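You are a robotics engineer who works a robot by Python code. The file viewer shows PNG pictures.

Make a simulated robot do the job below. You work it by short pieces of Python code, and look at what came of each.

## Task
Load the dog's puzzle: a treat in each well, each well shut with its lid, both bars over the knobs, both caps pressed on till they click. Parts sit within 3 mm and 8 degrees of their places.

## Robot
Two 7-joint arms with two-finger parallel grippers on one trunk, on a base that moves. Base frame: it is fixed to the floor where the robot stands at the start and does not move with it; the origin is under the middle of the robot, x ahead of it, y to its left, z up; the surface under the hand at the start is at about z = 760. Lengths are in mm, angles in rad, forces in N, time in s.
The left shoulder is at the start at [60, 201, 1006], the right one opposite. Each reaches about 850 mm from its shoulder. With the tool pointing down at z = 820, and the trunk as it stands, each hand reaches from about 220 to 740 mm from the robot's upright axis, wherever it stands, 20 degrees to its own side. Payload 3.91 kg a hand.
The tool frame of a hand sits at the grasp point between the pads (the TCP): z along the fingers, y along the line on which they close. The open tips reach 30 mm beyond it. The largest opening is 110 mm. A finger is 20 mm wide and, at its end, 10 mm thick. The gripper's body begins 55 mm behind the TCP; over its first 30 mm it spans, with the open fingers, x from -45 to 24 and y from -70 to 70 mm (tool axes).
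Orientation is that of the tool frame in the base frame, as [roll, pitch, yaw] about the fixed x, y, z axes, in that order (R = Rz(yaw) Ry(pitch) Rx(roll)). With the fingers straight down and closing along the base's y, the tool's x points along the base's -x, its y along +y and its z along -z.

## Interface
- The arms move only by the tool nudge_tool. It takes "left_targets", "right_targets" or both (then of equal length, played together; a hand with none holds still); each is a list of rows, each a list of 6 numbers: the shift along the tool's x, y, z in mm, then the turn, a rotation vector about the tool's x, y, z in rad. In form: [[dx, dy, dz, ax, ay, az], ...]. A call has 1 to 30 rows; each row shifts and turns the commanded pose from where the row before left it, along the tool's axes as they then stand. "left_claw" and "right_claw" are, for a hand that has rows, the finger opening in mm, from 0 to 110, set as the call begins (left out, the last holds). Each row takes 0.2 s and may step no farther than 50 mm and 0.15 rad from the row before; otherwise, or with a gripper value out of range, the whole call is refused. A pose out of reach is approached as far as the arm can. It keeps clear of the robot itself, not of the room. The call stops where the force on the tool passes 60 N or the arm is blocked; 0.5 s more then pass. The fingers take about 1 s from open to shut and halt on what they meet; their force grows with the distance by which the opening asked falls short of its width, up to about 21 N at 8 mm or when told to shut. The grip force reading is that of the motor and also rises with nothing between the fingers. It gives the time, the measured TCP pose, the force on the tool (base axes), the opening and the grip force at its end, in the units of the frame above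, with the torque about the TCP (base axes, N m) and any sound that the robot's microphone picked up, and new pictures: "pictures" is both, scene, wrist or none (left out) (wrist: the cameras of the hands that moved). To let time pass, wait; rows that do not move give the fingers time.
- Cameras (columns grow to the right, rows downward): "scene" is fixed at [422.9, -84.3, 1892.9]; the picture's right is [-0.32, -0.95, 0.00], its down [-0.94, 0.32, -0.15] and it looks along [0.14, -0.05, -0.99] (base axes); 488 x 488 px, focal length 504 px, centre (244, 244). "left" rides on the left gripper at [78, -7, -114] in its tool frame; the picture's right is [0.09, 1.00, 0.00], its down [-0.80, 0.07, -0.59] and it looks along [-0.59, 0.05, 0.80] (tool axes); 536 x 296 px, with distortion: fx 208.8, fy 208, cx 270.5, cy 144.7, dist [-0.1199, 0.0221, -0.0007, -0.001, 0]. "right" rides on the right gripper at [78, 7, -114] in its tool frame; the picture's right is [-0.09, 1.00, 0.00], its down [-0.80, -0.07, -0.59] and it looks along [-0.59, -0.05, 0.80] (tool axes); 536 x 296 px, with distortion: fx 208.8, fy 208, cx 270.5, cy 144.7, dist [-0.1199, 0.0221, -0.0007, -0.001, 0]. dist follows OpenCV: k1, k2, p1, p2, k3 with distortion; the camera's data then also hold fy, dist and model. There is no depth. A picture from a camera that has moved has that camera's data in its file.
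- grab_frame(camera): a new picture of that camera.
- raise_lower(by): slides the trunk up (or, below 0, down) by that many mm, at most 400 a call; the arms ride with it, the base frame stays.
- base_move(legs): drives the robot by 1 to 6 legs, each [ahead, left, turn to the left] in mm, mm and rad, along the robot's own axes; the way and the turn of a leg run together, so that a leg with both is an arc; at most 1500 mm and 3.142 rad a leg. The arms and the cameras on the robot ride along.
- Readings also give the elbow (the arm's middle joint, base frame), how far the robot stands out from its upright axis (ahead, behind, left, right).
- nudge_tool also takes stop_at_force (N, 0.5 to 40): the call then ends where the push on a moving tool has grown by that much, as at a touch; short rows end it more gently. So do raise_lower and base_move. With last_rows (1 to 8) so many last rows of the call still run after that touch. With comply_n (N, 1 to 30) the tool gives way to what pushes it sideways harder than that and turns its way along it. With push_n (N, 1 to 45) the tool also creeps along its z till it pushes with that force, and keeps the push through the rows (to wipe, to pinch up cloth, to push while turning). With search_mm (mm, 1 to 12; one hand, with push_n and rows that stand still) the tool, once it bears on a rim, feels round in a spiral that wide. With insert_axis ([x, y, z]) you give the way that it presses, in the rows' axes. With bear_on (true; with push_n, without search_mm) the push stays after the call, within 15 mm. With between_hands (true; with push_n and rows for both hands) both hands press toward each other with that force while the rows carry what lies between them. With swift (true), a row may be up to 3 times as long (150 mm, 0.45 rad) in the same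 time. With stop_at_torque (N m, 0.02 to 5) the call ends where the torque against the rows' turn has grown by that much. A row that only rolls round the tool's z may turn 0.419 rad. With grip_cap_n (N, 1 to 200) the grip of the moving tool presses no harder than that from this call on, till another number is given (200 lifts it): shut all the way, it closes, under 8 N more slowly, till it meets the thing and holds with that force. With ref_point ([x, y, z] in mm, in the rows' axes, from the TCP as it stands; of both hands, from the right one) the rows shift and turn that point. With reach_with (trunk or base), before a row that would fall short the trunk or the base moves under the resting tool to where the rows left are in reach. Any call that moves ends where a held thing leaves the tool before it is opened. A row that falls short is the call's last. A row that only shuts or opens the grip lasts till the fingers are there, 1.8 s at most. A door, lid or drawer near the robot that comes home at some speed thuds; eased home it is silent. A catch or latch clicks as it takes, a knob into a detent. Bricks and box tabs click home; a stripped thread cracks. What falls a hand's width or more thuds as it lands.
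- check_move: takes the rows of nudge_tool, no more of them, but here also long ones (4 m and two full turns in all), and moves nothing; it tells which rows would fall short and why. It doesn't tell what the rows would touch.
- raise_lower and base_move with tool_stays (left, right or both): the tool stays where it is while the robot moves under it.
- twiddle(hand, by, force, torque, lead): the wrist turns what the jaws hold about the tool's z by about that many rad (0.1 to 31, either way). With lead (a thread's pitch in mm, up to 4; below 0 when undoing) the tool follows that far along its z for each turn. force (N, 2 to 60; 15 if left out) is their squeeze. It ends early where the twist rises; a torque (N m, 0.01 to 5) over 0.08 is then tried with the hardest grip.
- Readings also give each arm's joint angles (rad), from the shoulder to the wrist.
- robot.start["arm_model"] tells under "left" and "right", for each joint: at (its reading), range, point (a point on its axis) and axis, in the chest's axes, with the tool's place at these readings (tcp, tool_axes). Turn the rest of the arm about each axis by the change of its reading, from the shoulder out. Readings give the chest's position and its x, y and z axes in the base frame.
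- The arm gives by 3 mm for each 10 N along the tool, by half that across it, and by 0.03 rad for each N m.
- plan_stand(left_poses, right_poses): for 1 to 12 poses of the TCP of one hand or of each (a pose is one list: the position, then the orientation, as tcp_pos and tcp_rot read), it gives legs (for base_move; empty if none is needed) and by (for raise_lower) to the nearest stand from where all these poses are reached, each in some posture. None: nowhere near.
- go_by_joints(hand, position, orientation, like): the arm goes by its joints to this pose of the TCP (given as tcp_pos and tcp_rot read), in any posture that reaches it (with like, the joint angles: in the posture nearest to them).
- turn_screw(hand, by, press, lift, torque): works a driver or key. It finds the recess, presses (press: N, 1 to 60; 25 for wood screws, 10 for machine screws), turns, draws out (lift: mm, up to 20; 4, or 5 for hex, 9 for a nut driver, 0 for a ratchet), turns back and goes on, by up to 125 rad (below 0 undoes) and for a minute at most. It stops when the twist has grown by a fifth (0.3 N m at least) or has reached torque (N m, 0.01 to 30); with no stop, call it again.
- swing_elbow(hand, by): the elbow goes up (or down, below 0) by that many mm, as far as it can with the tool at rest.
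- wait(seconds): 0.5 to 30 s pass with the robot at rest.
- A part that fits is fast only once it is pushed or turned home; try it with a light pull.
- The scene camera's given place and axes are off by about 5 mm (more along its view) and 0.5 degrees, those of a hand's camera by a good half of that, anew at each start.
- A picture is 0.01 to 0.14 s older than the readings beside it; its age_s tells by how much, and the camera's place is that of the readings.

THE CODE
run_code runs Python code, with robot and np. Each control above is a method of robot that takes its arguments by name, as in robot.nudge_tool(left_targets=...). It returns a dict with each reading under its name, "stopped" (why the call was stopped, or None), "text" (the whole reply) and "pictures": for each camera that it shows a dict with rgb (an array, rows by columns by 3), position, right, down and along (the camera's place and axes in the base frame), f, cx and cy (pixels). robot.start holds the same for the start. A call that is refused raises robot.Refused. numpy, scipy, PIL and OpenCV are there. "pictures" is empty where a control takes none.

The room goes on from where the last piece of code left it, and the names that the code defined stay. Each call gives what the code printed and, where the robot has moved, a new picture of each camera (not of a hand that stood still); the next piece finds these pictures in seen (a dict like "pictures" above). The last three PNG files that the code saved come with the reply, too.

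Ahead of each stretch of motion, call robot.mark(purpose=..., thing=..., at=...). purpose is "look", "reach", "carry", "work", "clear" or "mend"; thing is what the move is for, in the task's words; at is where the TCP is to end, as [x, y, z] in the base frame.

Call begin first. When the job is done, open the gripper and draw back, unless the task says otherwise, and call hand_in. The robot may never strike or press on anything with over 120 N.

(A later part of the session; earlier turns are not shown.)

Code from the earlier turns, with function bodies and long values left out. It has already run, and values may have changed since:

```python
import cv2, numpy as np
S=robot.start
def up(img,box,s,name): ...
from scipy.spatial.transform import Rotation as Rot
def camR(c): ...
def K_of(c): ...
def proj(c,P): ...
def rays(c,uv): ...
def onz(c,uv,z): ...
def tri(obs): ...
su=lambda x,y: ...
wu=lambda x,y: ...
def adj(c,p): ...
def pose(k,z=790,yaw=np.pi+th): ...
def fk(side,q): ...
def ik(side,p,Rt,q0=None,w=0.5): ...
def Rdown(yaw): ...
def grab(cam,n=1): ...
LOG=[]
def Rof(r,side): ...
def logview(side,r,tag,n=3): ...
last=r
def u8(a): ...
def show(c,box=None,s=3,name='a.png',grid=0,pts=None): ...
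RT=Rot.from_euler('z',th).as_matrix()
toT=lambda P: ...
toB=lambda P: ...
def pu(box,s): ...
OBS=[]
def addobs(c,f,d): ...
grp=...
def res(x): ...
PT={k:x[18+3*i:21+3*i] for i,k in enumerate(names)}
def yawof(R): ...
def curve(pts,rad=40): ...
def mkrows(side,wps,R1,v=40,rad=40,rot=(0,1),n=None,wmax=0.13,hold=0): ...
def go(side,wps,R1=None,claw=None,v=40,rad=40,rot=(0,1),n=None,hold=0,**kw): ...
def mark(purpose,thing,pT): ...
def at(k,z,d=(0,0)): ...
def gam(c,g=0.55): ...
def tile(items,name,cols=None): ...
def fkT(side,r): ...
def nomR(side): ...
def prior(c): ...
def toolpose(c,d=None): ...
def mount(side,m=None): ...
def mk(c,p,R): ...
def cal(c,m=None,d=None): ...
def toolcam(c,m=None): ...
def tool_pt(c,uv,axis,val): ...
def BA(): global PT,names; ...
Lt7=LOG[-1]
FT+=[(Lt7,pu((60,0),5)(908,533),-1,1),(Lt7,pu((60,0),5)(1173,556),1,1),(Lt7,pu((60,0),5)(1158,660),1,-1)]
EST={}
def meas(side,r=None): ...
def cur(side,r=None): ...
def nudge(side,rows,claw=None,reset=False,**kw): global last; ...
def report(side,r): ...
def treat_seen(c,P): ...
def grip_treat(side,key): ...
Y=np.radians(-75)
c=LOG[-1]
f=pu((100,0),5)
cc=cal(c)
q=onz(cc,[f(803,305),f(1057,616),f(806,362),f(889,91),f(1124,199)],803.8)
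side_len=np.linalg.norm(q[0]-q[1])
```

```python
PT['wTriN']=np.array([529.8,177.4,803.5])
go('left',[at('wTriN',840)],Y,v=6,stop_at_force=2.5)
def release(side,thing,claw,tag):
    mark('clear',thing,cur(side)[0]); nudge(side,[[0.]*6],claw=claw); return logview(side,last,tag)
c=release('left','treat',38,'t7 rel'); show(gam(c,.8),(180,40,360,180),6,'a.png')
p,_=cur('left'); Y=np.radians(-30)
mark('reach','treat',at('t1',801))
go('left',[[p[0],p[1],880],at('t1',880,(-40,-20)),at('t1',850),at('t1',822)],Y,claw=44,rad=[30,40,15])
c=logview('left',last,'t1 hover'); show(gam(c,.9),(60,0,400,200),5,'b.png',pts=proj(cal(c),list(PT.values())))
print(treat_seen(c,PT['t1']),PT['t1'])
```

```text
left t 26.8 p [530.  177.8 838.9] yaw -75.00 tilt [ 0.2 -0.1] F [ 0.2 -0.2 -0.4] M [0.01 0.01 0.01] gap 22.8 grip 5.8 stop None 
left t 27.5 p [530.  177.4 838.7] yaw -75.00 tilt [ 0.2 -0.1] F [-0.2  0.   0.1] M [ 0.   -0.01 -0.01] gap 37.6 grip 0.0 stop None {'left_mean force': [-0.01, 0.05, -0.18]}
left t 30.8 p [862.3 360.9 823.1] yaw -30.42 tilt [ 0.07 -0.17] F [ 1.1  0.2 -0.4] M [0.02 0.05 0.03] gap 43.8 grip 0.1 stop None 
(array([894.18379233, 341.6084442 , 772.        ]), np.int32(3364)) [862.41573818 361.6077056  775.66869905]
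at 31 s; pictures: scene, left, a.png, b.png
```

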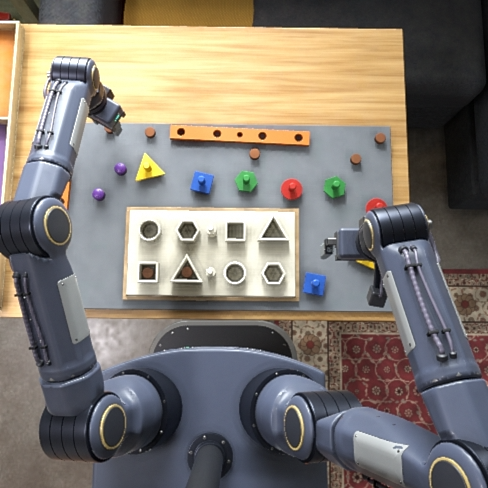

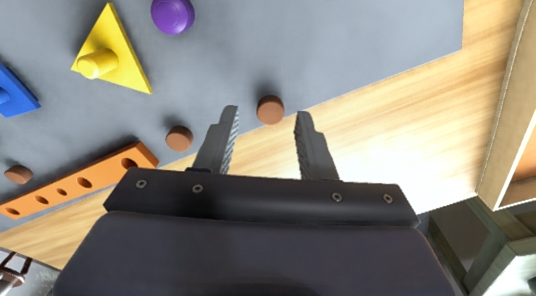

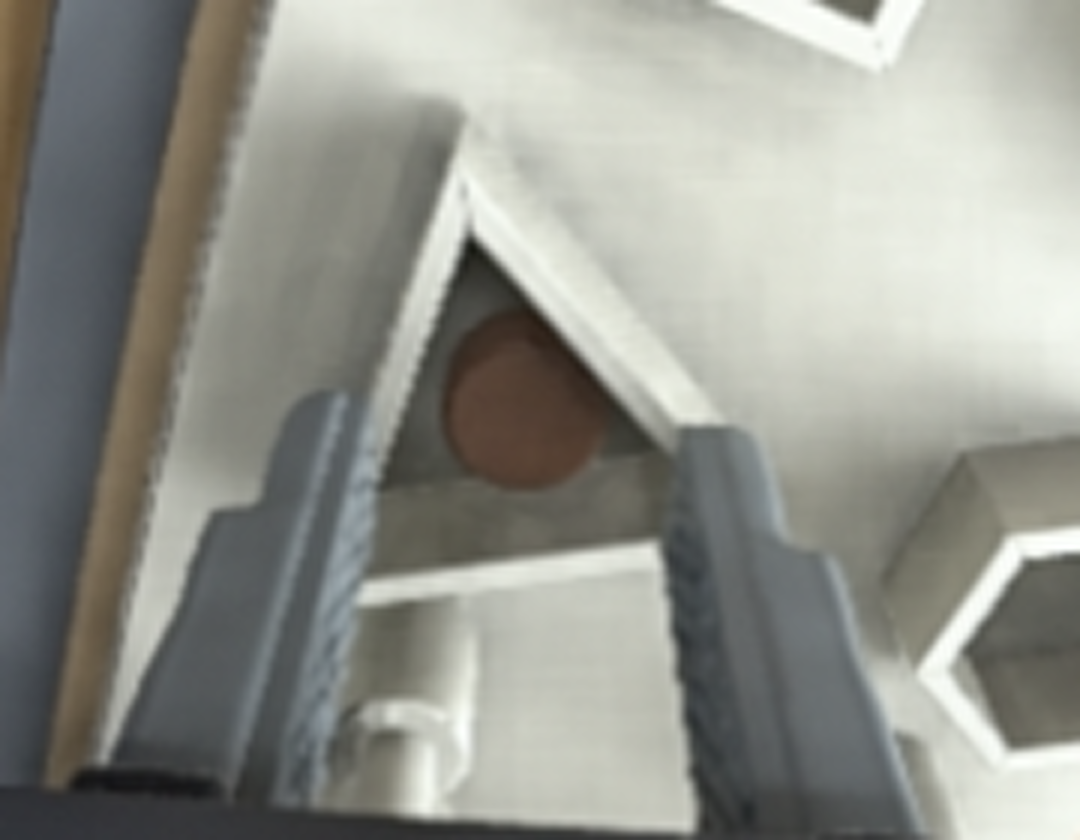

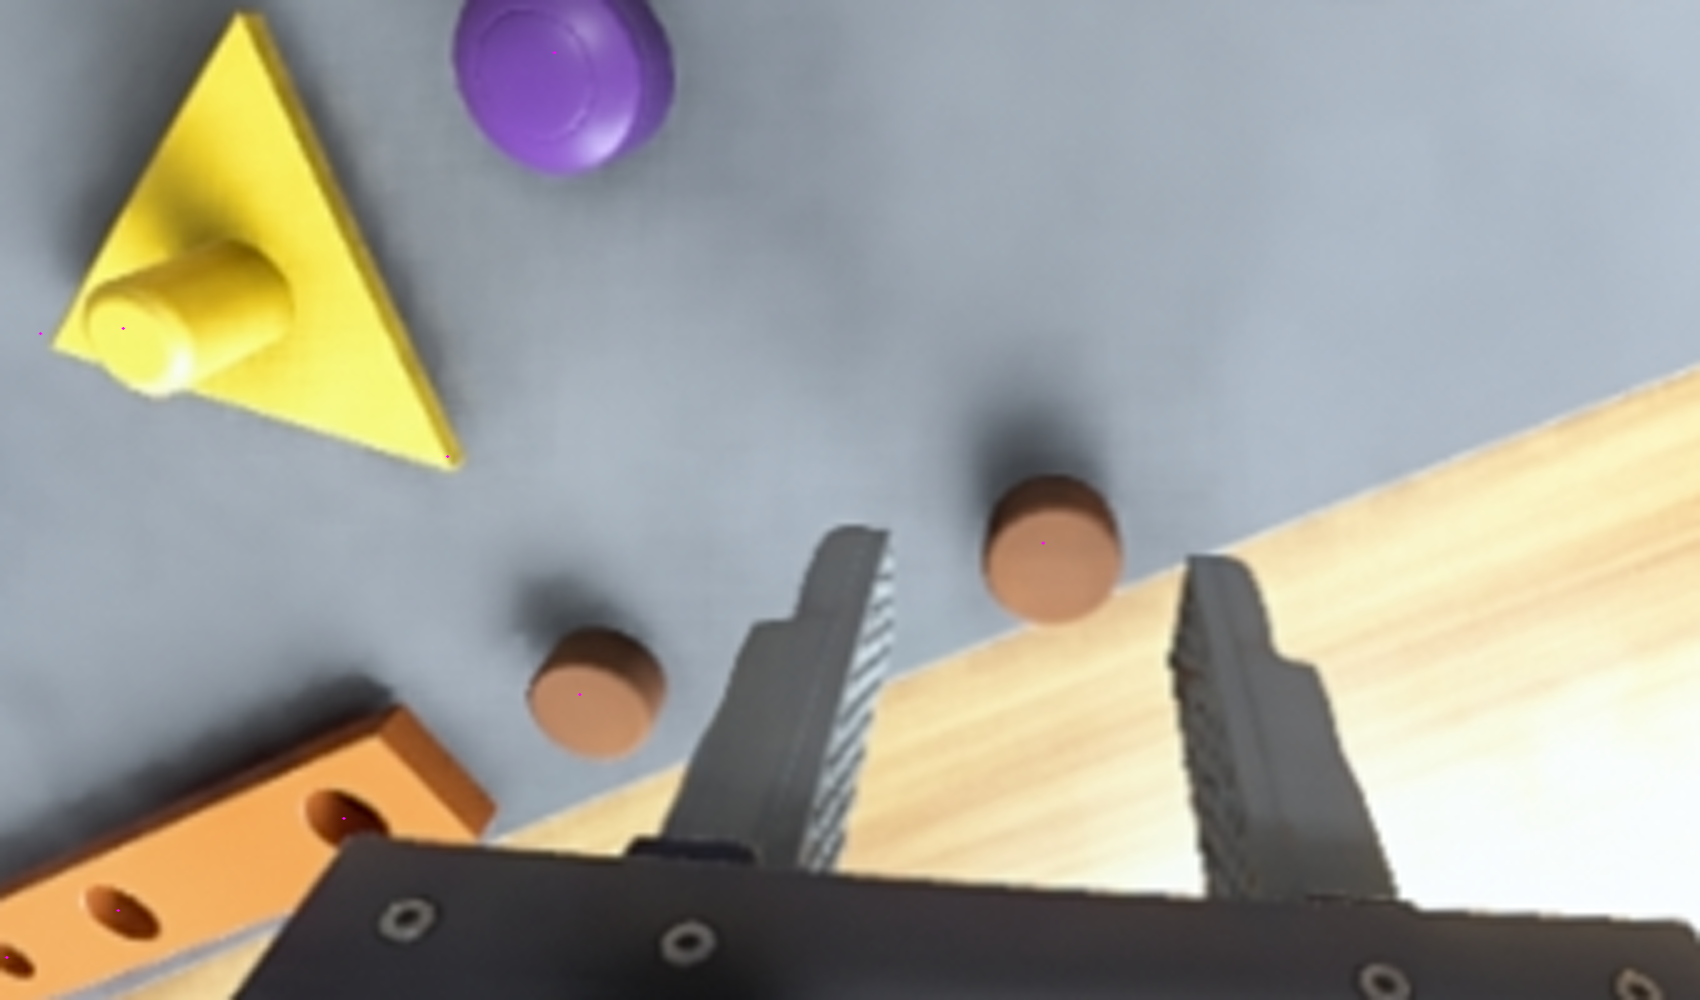

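```python
Lt1=LOG[-1]
addobs(Lt1,pu((60,0),5),{'t1':(1053,565),'t2':(592,711),'triLb':(239,14),'triLc':(51,347),'triLa':(454,472),'triL':(130,341),'bF1':(122,913)})
# the far views gave the outline's middle of the treats, not their top: drop the tie between near and far heights
OBS[:]=[o for o in OBS if not (o[1] in grp['tz'] and o[0].get('tag') in ('start','stand') and o[1] in ('t1','t2','t7','t8','t8b'))]
grp['tz']=['t1','t2','t7','t8','t8b']; grp['tz2']=['t3','t4','t5','t6']
BA()
print({k:np.round(PT[k],1).tolist() for k in ['t1','t2','t8b','t7','bL3','bNL','matNL','wSqN','wCirF','wHexF','triL','triLa','bLb0','sqb0']})
```

```text
right stand vs tcp [-0.6  0.2 -0.5] [-0.9  0.5 -0.4] vs cam [0.7 0.7 0.5] [ 0.1 -0.2 -0.3]
left stand vs tcp [ 0.9 -0.7 -0. ] [-2.7 -0.6 -0.2] vs cam [0.  0.2 0.2] [ 1.2  0.  -1.1]
left start vs tcp [-0.4 -0.   1.1] [ 1.5 -0.6 -0.1] vs cam [-0.2  0.1  1. ] [ 0.9  0.5 -1.7]
right start vs tcp [-0.2  0.4  0.1] [ 0.  -0.2  1.2] vs cam [ 0.9 -0.5  0.4] [ 0.6  0.7 -0. ]
left t8 hover vs tcp [ 1.  -0.8 -0.7] [ 2.4 -0.3 -0.9] vs cam [ 0.3 -1.7 -0.3] [-1.5  0.   1.6]
left t8 grip vs tcp [-0.  -1.8 -0.6] [-0.6 -0.   0.4] vs cam [-0.4 -1.6  0.9] [ 0.3 -0.4  0.5]
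left t8 hover2 vs tcp [1.  0.7 1. ] [0.3 0.8 1.4] vs cam [ 0.1 -0.2 -0.7] [-0.1 -0.5  0.8]
left t8 down2 vs tcp [ 0.5  0.2 -0.1] [ 0.2 -0.6  0.8] vs cam [-0.6  1.4 -0.5] [ 0.1  0.6 -0.7]
left t8 over vs tcp [-0.4  1.   0.4] [-0.6 -0.3  0.5] vs cam [-0.2 -0.9  0.8] [ 0.1  0.4 -0.9]
left t7 hover vs tcp [ 0.6  0.5 -1.5] [-0.7  0.3 -0.7] vs cam [ 0.3 -0.5 -0.5] [ 1.5  0.  -0.7]
left t8 rel vs tcp [-0.5 -0.   0.6] [-0.  -0.9 -0.3] vs cam [-0.3 -1.3  0.2] [-0.4  1.  -0.1]
left t7 over vs tcp [ 0.2  0.2 -0.6] [-1.4  0.6  0.9] vs cam [-1.  -1.   0.3] [ 1.5  0.5 -0. ]
left t1 hover vs tcp [-1.3  0.2  0.2] [-0.8  0.5 -0.9] vs cam [-2.2  0.9 -0.7] [ 0.7 -0.3  1. ]
{'left': array([ 2.3405,  2.853 ,  3.3025,  0.0009, -0.0038, -0.0006]), 'right': array([ 0.0197,  0.6912, -0.3499,  0.001 ,  0.0023, -0.0032]), 'scene': array([ -4.1816,   2.7865, -11.937 ,  -0.0086,  -0.0003,  -0.0108])} 9.372454572596506 0.803167697072746
{'t1': [864.9, 362.0, 776.5], 't2': [854.8, 269.7, 776.5], 't8b': [566.0, 376.5, 776.5], 't7': [579.4, 343.2, 776.5], 'bL3': [585.8, 470.3, 775.4], 'bNL': [473.4, 320.0, 769.5], 'matNL': [455.7, 535.6, 762.0], 'wSqN': [529.1, 260.2, 803.0], 'wCirF': [621.4, 259.3, 803.1], 'wHexF': [621.4, 176.8, 803.0], 'triL': [766.7, 270.0, 800.3], 'triLa': [805.9, 279.7, 775.0], 'bLb0': [477.9, 459.3, 764.2], 'sqb0': [508.7, 282.5, 779.1]}
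at 31 s; pictures: none, as the robot has not moved
```

```python
def treat_seen(c,P):
    im=c['rgb']; cc=cal(c); uv=proj(cc,[P[0],P[1],771])[0]
    m=(((im[...,0]-im[...,2])/(im.sum(2)+20)>0.075)&(im[...,1]<0.78*im[...,0])).astype(np.uint8)
    m=cv2.morphologyEx(m,cv2.MORPH_OPEN,np.ones((3,3),np.uint8))
    n,lab,st,cen=cv2.connectedComponentsWithStats(m)
    ks=[k for k in range(1,n) if st[k,4]>60]
    k=min(ks,key=lambda k:np.linalg.norm(cen[k]-uv))
    return onz(cc,cen[k],770.5)[0],st[k,4]
print(treat_seen(Lt1,PT['t1']),toolpose(Lt1)[0],cur('left')[0])
d=PT['t1']-toolpose(Lt1)[0]; p,_=cur('left')
go('left',[[p[0]+d[0],p[1]+d[1],812],[p[0]+d[0],p[1]+d[1],801.3]],Y,v=12,rad=6)
def put_treat(side,w,Y,ztr=876,zend=840.3):
    p,_=cur(side); mark('carry','treat',at(w,zend))
    r=go(side,[[p[0],p[1],ztr],at(w,ztr),at(w,zend)],Y,rad=[45,24])
    return 21<r[side+'_finger_gap']<25.5 and not r['stopped']
if grip_treat('left','t1'):
    if put_treat('left','wCirF',Y):
        c=logview('left',last,'t1 in'); show(gam(c,.9),(100,0,440,200),5,'a.png',pts=proj(cal(c),list(PT.values())))
```

```text
(array([865.26797949, 361.63571362, 770.5       ]), np.int32(617)) [861.00530231 361.05826173 823.27002974] [862.36776897 361.36238577 822.385     ]
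left t 31.6 p [866.1 361.9 802.5] yaw -29.91 tilt [0.06 0.03] F [-0.1  0.5 -0.2] M [ 0.02  0.03 -0.01] gap 43.8 grip 0.0 stop None 
treat off [0.  1.1] 800
left t 33.8 p [865.8 361.7 802.9] yaw -29.91 tilt [0.06 0.03] F [-0.2 -0.3  0.9] M [ 0.02 -0.02  0.01] gap 22.5 grip 6.2 stop None {'left_mean force': [0.03, 0.12, 0.0]}
left t 36.7 p [621.8 259.5 840.9] yaw -29.97 tilt [ 0.1  -0.12] F [ 0.5 -0.  -0.7] M [-0.03  0.01 -0.03] gap 22.5 grip 6.1 stop None
at 37 s; pictures: scene, left, a.png
```

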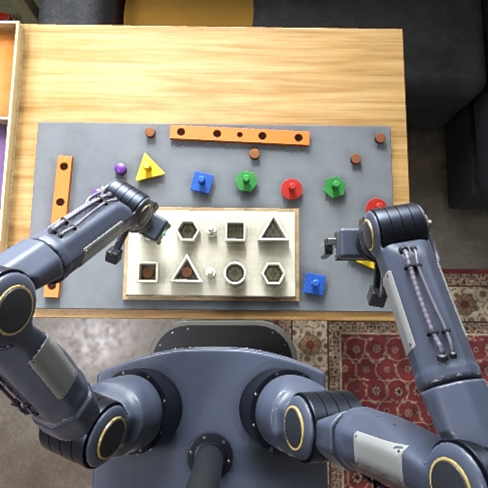

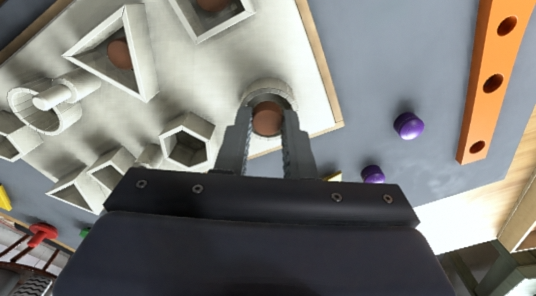

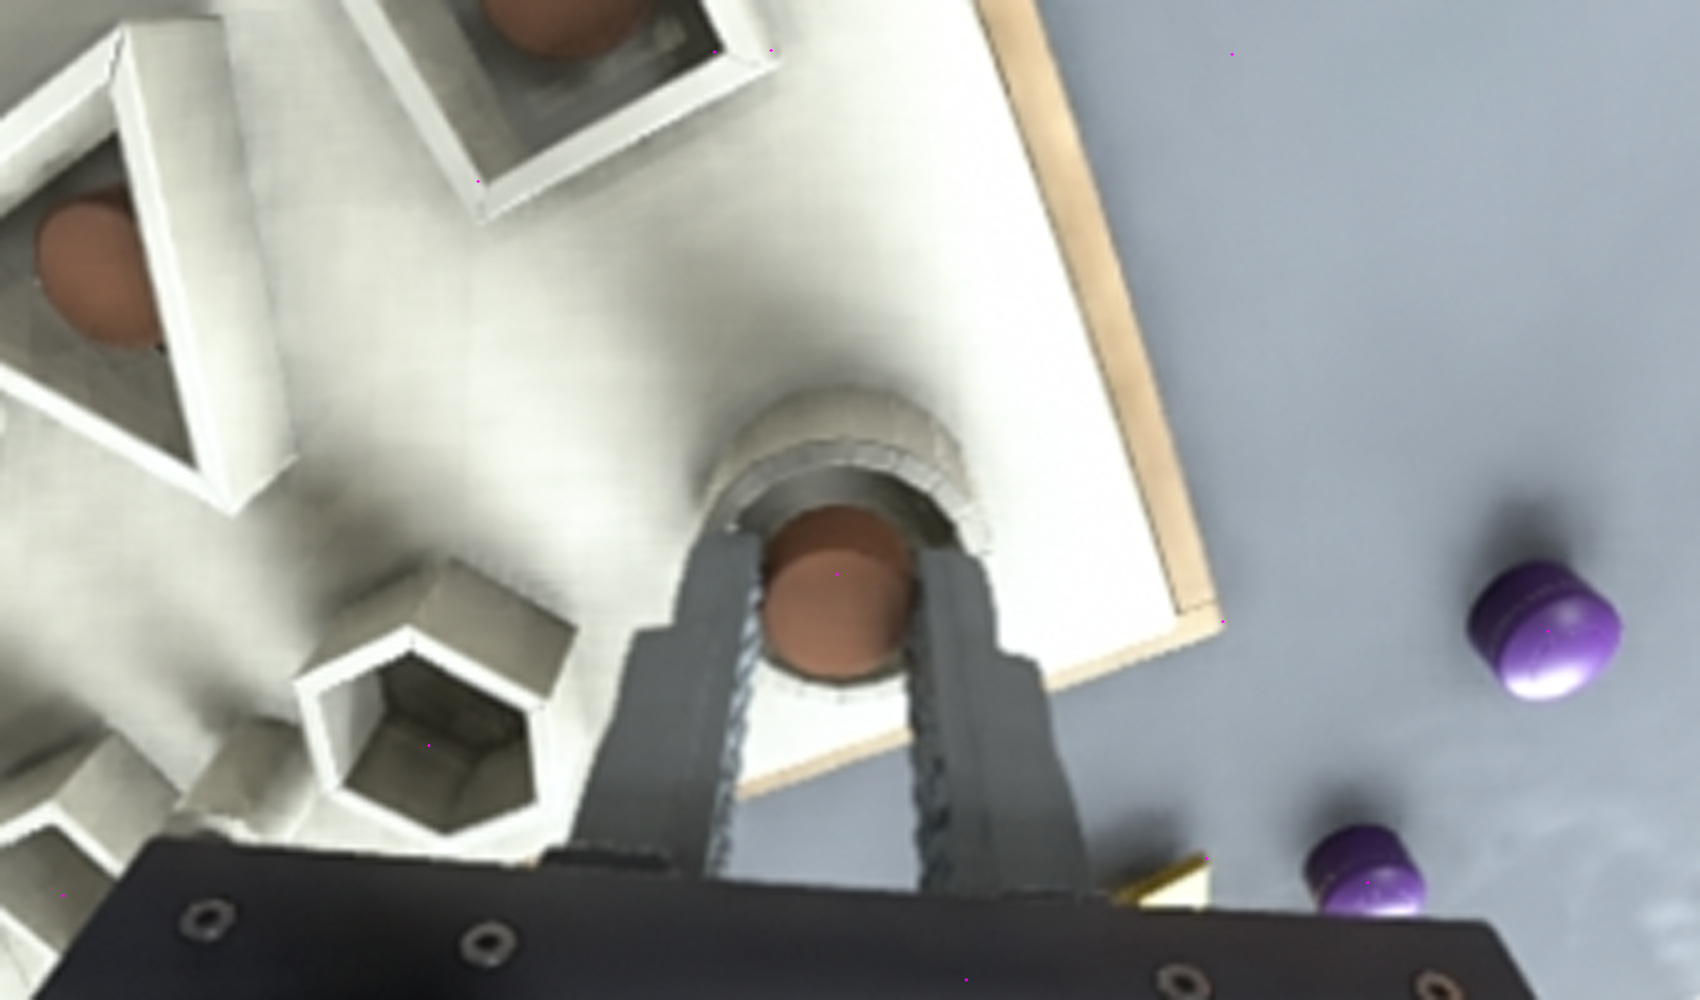

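```python
c=release('left','treat',38,'t1 rel'); show(gam(c,.8),(180,40,360,180),6,'a.png')
def fetch_treat(side,key,Y,d=(0,0),ztr=868,zg=801.5,claw=44):
    p,_=cur(side); mark('reach','treat',at(key,zg,d))
    go(side,[[p[0],p[1],ztr],at(key,ztr,d),at(key,zg,d)],Y,claw=claw,rad=[25,40])
    return grip_treat(side,key)
if fetch_treat('left','t2',Y,d=(1,0)):
    if put_treat('left','wHexF',Y):
        c=logview('left',last,'t2 in'); show(gam(c,.9),(100,0,440,200),5,'b.png',pts=proj(cal(c),list(PT.values())))
```

```text
left t 37.4 p [620.1 260.6 841.5] yaw -30.02 tilt [-0.08  0.05] F [-0.3  0.2 -0.1] M [0.04 0.01 0.05] gap 37.7 grip 0.0 stop None {'left_mean force': [-0.24, 0.05, 0.0]}
left t 39.9 p [857.2 268.9 800.4] yaw -30.08 tilt [ 0.15 -0.15] F [-0.1 -0.1  0.4] M [0.   0.02 0.04] gap 43.6 grip 0.1 stop None 
treat off [-2.1  0.3] 770
left t 42.1 p [857.3 269.1 800.5] yaw -29.97 tilt [ 0.06 -0.3 ] F [ 0.4 -0.4  0.2] M [-0.02 -0.01  0.01] gap 22.9 grip 5.4 stop None {'left_mean force': [0.06, -0.03, 0.13]}
left t 44.9 p [619.7 176.7 839.6] yaw -29.97 tilt [-0.    0.07] F [ 0.5 -0.3  0.3] M [ 0.02 -0.02 -0.03] gap 22.9 grip 5.5 stop None
at 45 s; pictures: scene, left, a.png, b.png
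```

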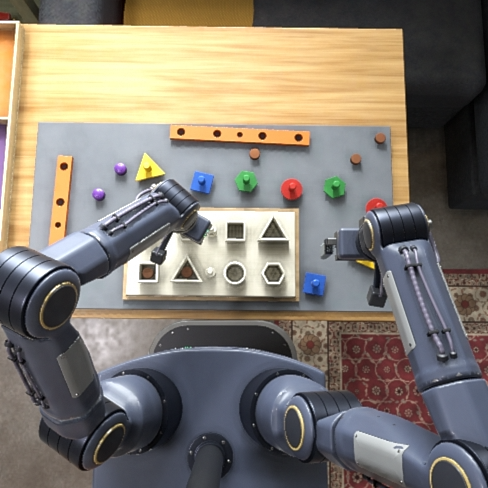

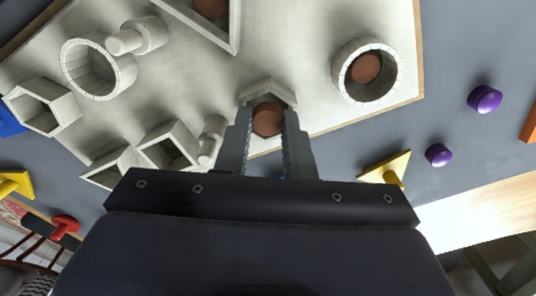

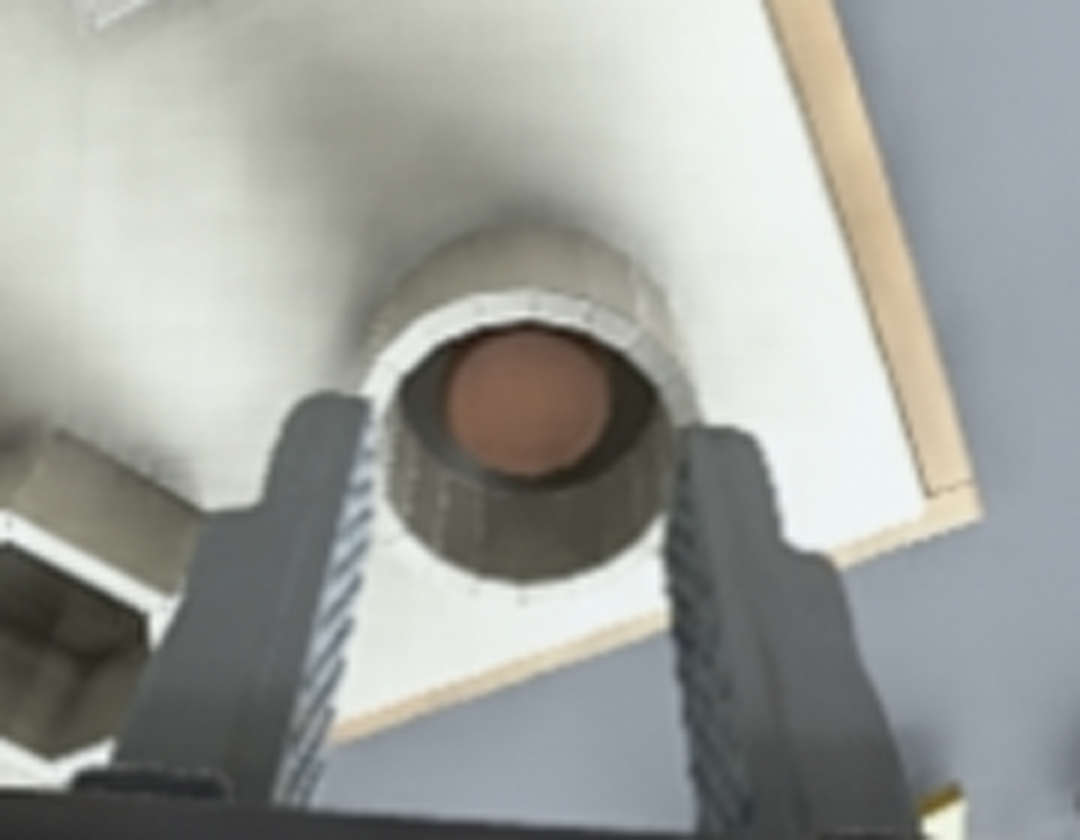

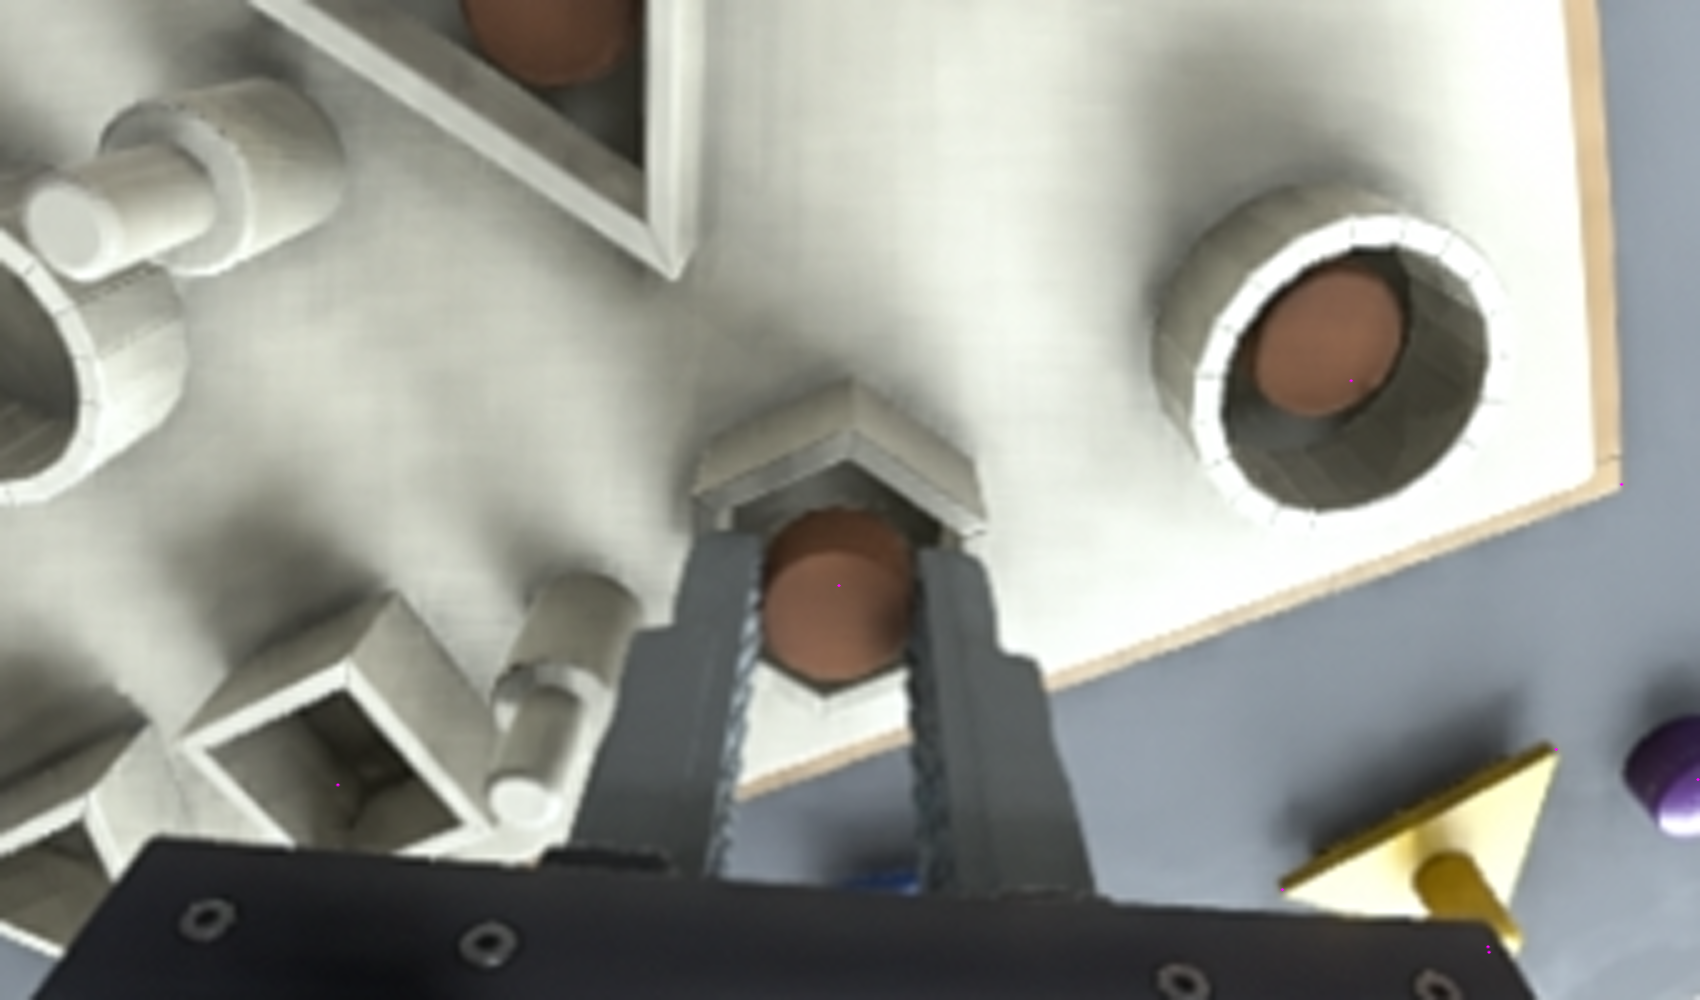

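```python
c=release('left','treat',38,'t2 rel'); show(gam(c,.8),(180,40,360,180),6,'a.png')
p,_=cur('left'); mark('clear','treat',at('triL',865))
go('left',[[p[0],p[1],875],at('triL',875),at('triL',865)],np.radians(-15),claw=40,rad=[25,9])
logview('left',last,'triL hover')
Y=np.radians(30)
EST['right']=meas('right')
mark('reach','treat',at('t6',801))
go('right',[at('t6',880),at('t6',825)],Y,claw=44,rad=45)
c=logview('right',last,'t6 hover'); show(gam(c,.9),(130,0,500,200),4,'b.png',pts=proj(cal(c),list(PT.values())))
print(treat_seen(c,PT['t6']),PT['t6'],toolpose(c)[0])
```

```text
left t 45.4 p [619.7 176.4 839.4] yaw -29.97 tilt [0.06 0.17] F [-0.1  0.1  0.1] M [-0.02 -0.01  0.01] gap 37.7 grip 0.0 stop None {'left_mean force': [-0.05, -0.44, 0.3]}
left t 47.5 p [767.7 270.6 866.7] yaw -15.13 tilt [0.17 0.07] F [ 0.7  0.  -0.5] M [0. 0. 0.] gap 39.7 grip 0.1 stop None 
right t 50.3 p [ 520.8 -264.6  823.7] yaw 30.21 tilt [-0.28  0.3 ] F [-0.1 -0.4 -0.7] M [-0.01 -0.03 -0.01] gap 43.7 grip 0.0 stop None 
(array([ 521.19518648, -262.54478323,  770.5       ]), np.int32(646)) [ 522.93192409 -263.59976896  774.10667023] [ 519.97924989 -264.62207392  823.90811292]
at 50 s; pictures: scene, right, left, a.png, b.png
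```

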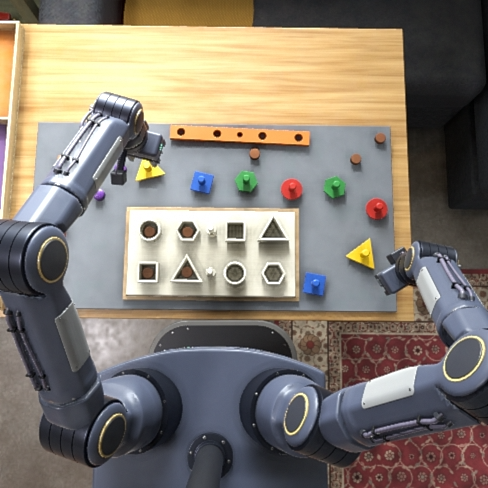

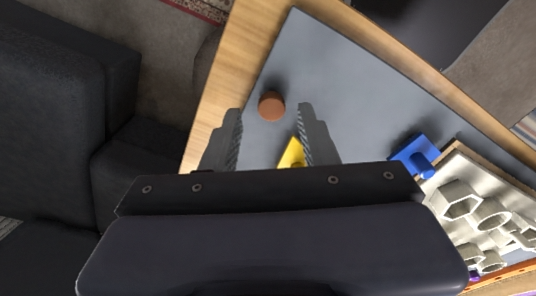

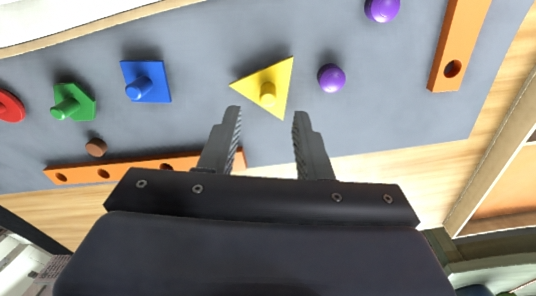

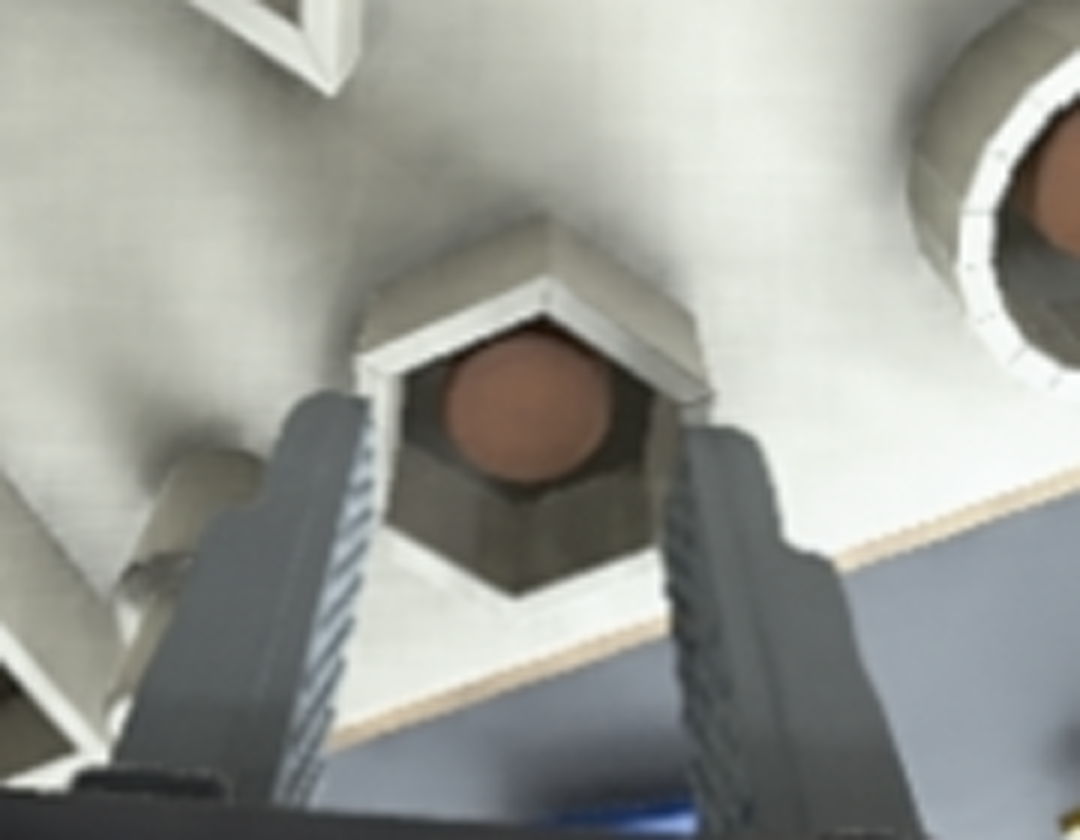

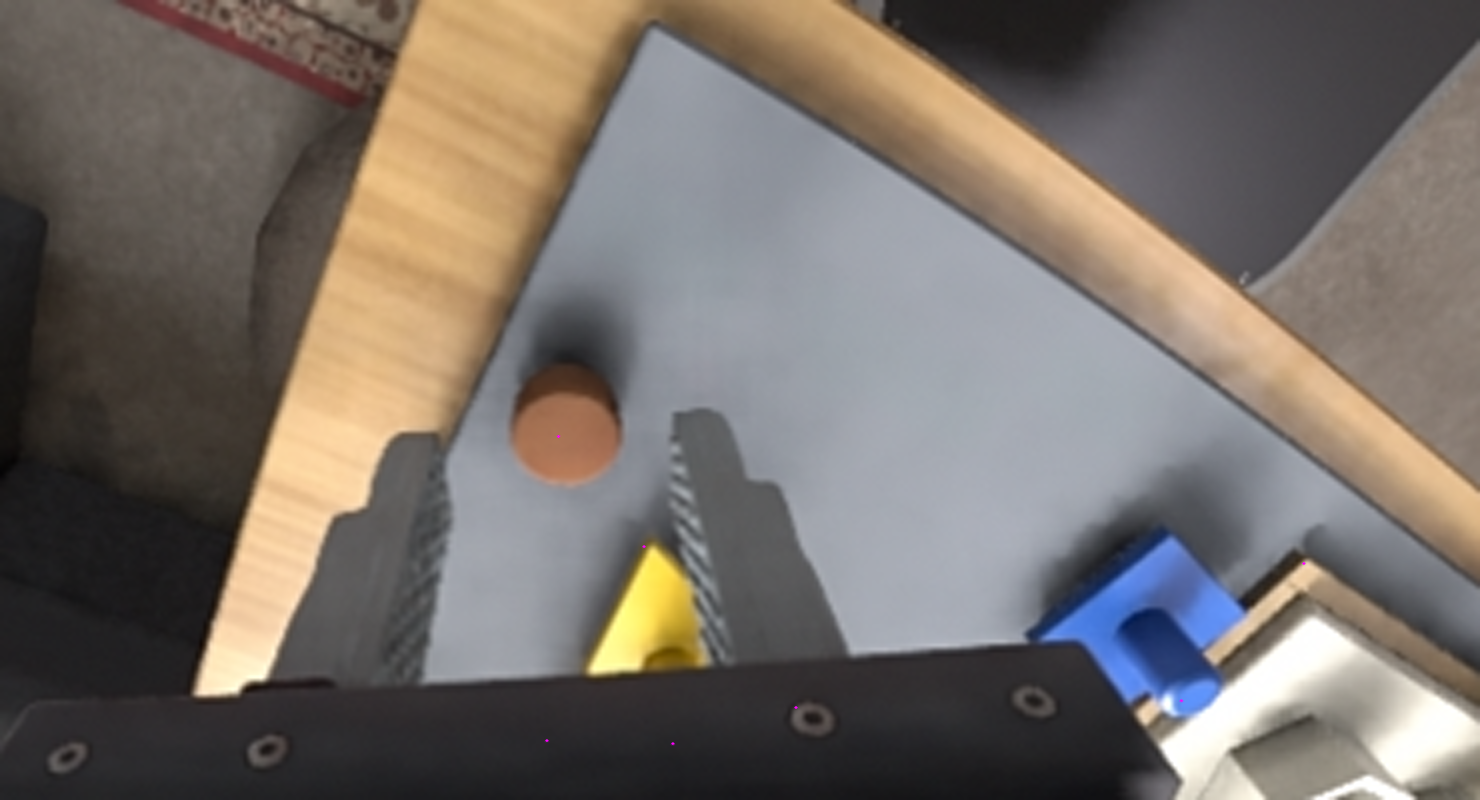

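```python
addobs(c,pu((130,0),4),{'t6':(566,436),'triRc':(654,543),'sqN':(1191,697),'bNR':(1310,560)})
PT['t6'][:2]=[521.5,-262.5]
go('right',[at('t6',801.5)],Y,v=12)
if grip_treat('right','t6'):
    if put_treat('right','wHexN',Y):
        c=logview('right',last,'t6 in'); show(gam(c,.9),(100,0,440,200),5,'b.png',pts=proj(cal(c),list(PT.values())))
```

```text
right t 51.2 p [ 520.1 -264.3  801.8] yaw 30.03 tilt [ 0.09 -0.08] F [ 0.   0.2 -1.1] M [0.01 0.01 0.  ] gap 43.7 grip 0.1 stop None 
treat off [3.1 1.6] 817
right t 53.4 p [ 520.1 -264.6  802. ] yaw 30.15 tilt [0.27 0.29] F [-0.2  0.6  2.6] M [-0.02 -0.02  0.01] gap 22.5 grip 5.7 stop None {'right_mean force': [0.1, 0.04, 0.47]}
right t 56.3 p [527.8  -9.6 839.6] yaw 29.92 tilt [0.04 0.35] F [-0.4 -0.4  0.4] M [ 0.   -0.01  0.01] gap 22.4 grip 5.9 stop None
at 56 s; pictures: scene, right, b.png
```

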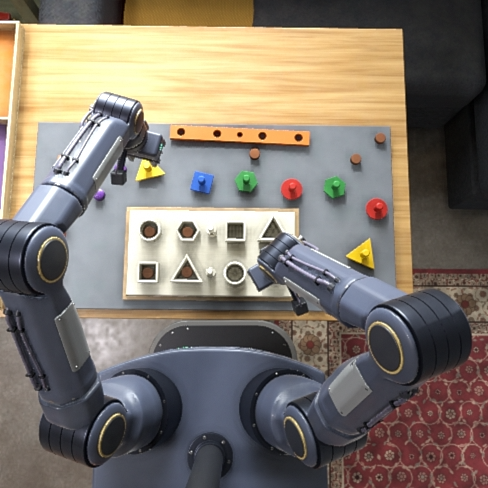

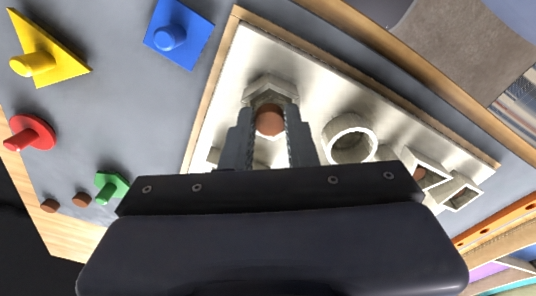

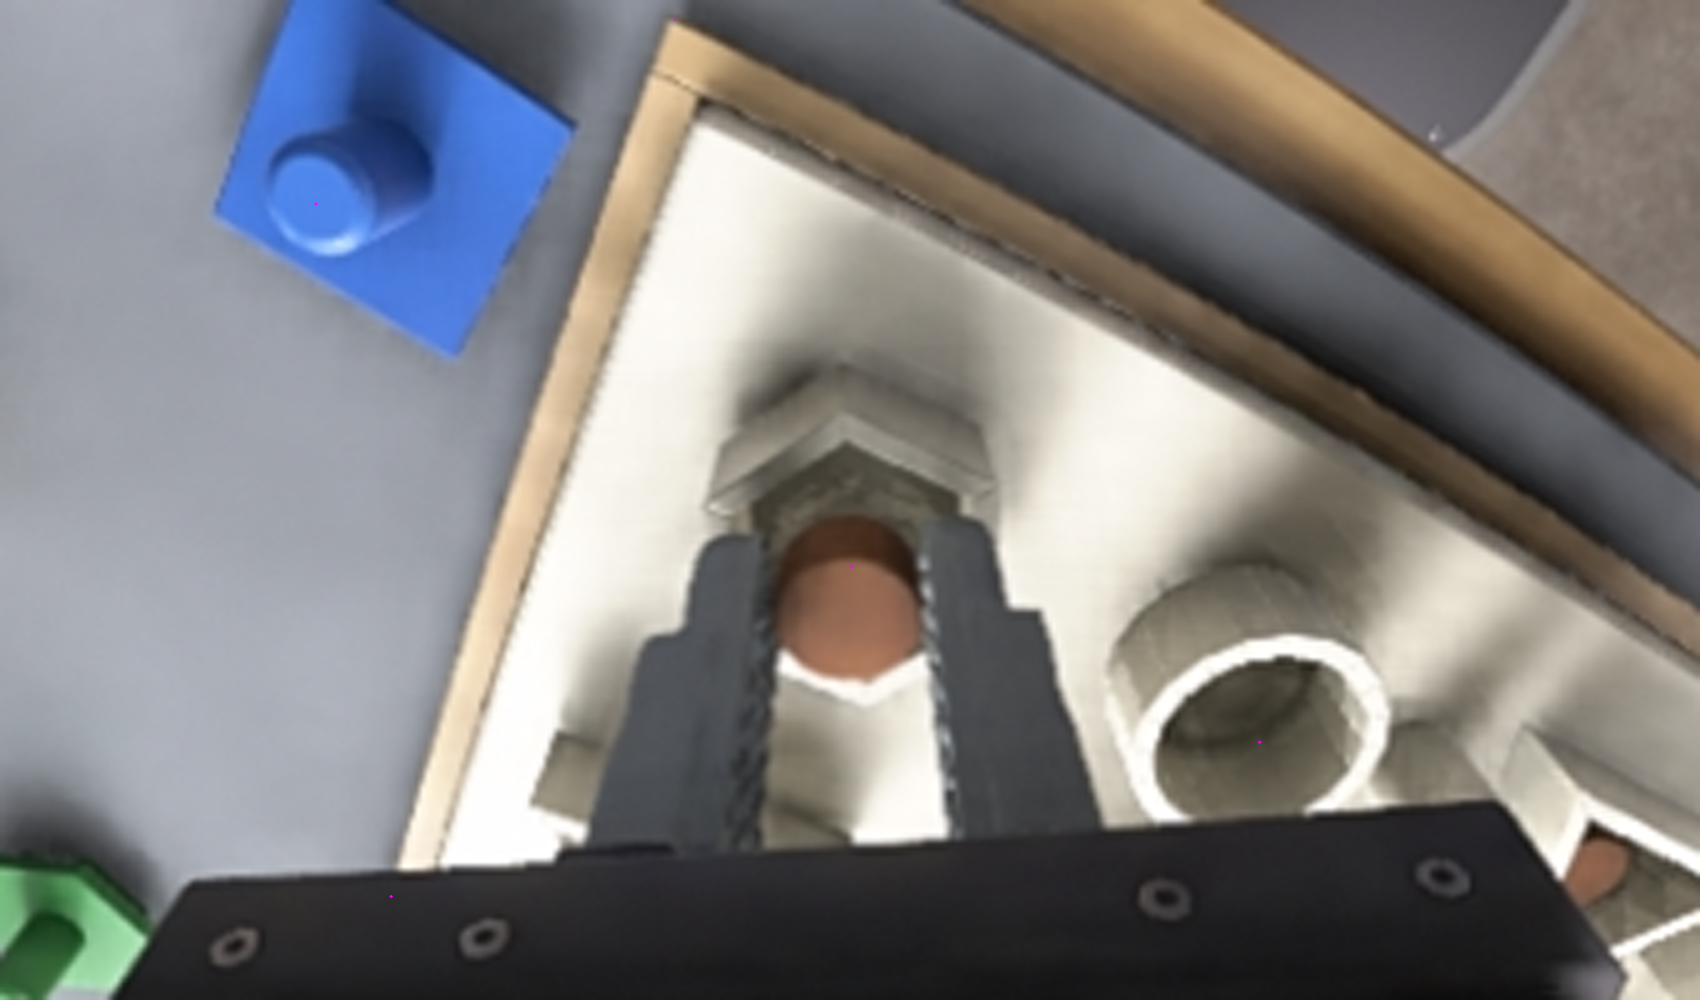

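```python
c=release('right','treat',38,'t6 rel'); show(gam(c,.8),(180,40,360,180),6,'a.png')
HOFF=np.zeros(2)
def grip_treat(side,key):
    global HOFF
    c=logview(side,last,key+' down'); P,area=treat_seen(c,PT[key]); p,R=toolpose(c); off=P[:2]-p[:2]
    print('treat off',np.round(off,1),area); HOFF=R[:2,0]*(off@R[:2,0])
    if np.linalg.norm(off)>4.5: return False
    nudge(side,[[0.]*6],claw=0,grip_cap_n=7)
    return 21<last[side+'_finger_gap']<25.5
def put_treat(side,w,Y,ztr=876,zend=840.3):
    p,_=cur(side); mark('carry','treat',at(w,zend,-HOFF))
    r=go(side,[[p[0],p[1],ztr],at(w,ztr,-HOFF),at(w,zend,-HOFF)],Y,rad=[45,24])
    return 21<r[side+'_finger_gap']<25.5 and not r['stopped']
print(PT['t4'],PT['t5'],PT['t3'],PT['wCirN'],PT['wSqF'])
if fetch_treat('right','t4',Y,ztr=872):
    if put_treat('right','wCirN',Y):
        c=logview('right',last,'t4 in'); show(gam(c,.9),(100,0,440,200),5,'b.png',pts=proj(cal(c),list(PT.values())))
```

```text
right t 57.0 p [527.7  -9.7 839.6] yaw 29.92 tilt [0.04 0.35] F [-0.9 -0.  -0.4] M [-0.02 -0.04  0.03] gap 37.6 grip 0.0 stop None {'right_mean force': [0.1, -0.18, -0.09]}
[ 791.60165591 -201.50263909  774.14349871] [ 841.34339885 -259.89125719  774.13337065] [804.33146831  29.52210712 774.14002931] [527.97020894  74.0150734  803.04280508] [619.46993054  72.81330653 803.02893915]
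right t 60.3 p [ 792.2 -201.3  801.9] yaw 29.98 tilt [0.1  0.12] F [-0.3  0.1  0.2] M [-0.    0.03  0.01] gap 43.4 grip 0.0 stop None 
treat off [0.7 0.8] 798
right t 62.4 p [ 791.8 -201.   802. ] yaw 29.98 tilt [0.1  0.12] F [ 0.4  0.1 -0.6] M [-0.01  0.03  0.02] gap 22.7 grip 5.7 stop None {'right_mean force': [0.05, 0.04, -0.11]}
right t 66.0 p [526.3  72.8 838.5] yaw 29.98 tilt [-0.06  0.17] F [ 0.2  0.1 -0.5] M [ 0.04 -0.01  0.02] gap 22.7 grip 5.7 stop None
at 66 s; pictures: scene, right, a.png, b.png
```

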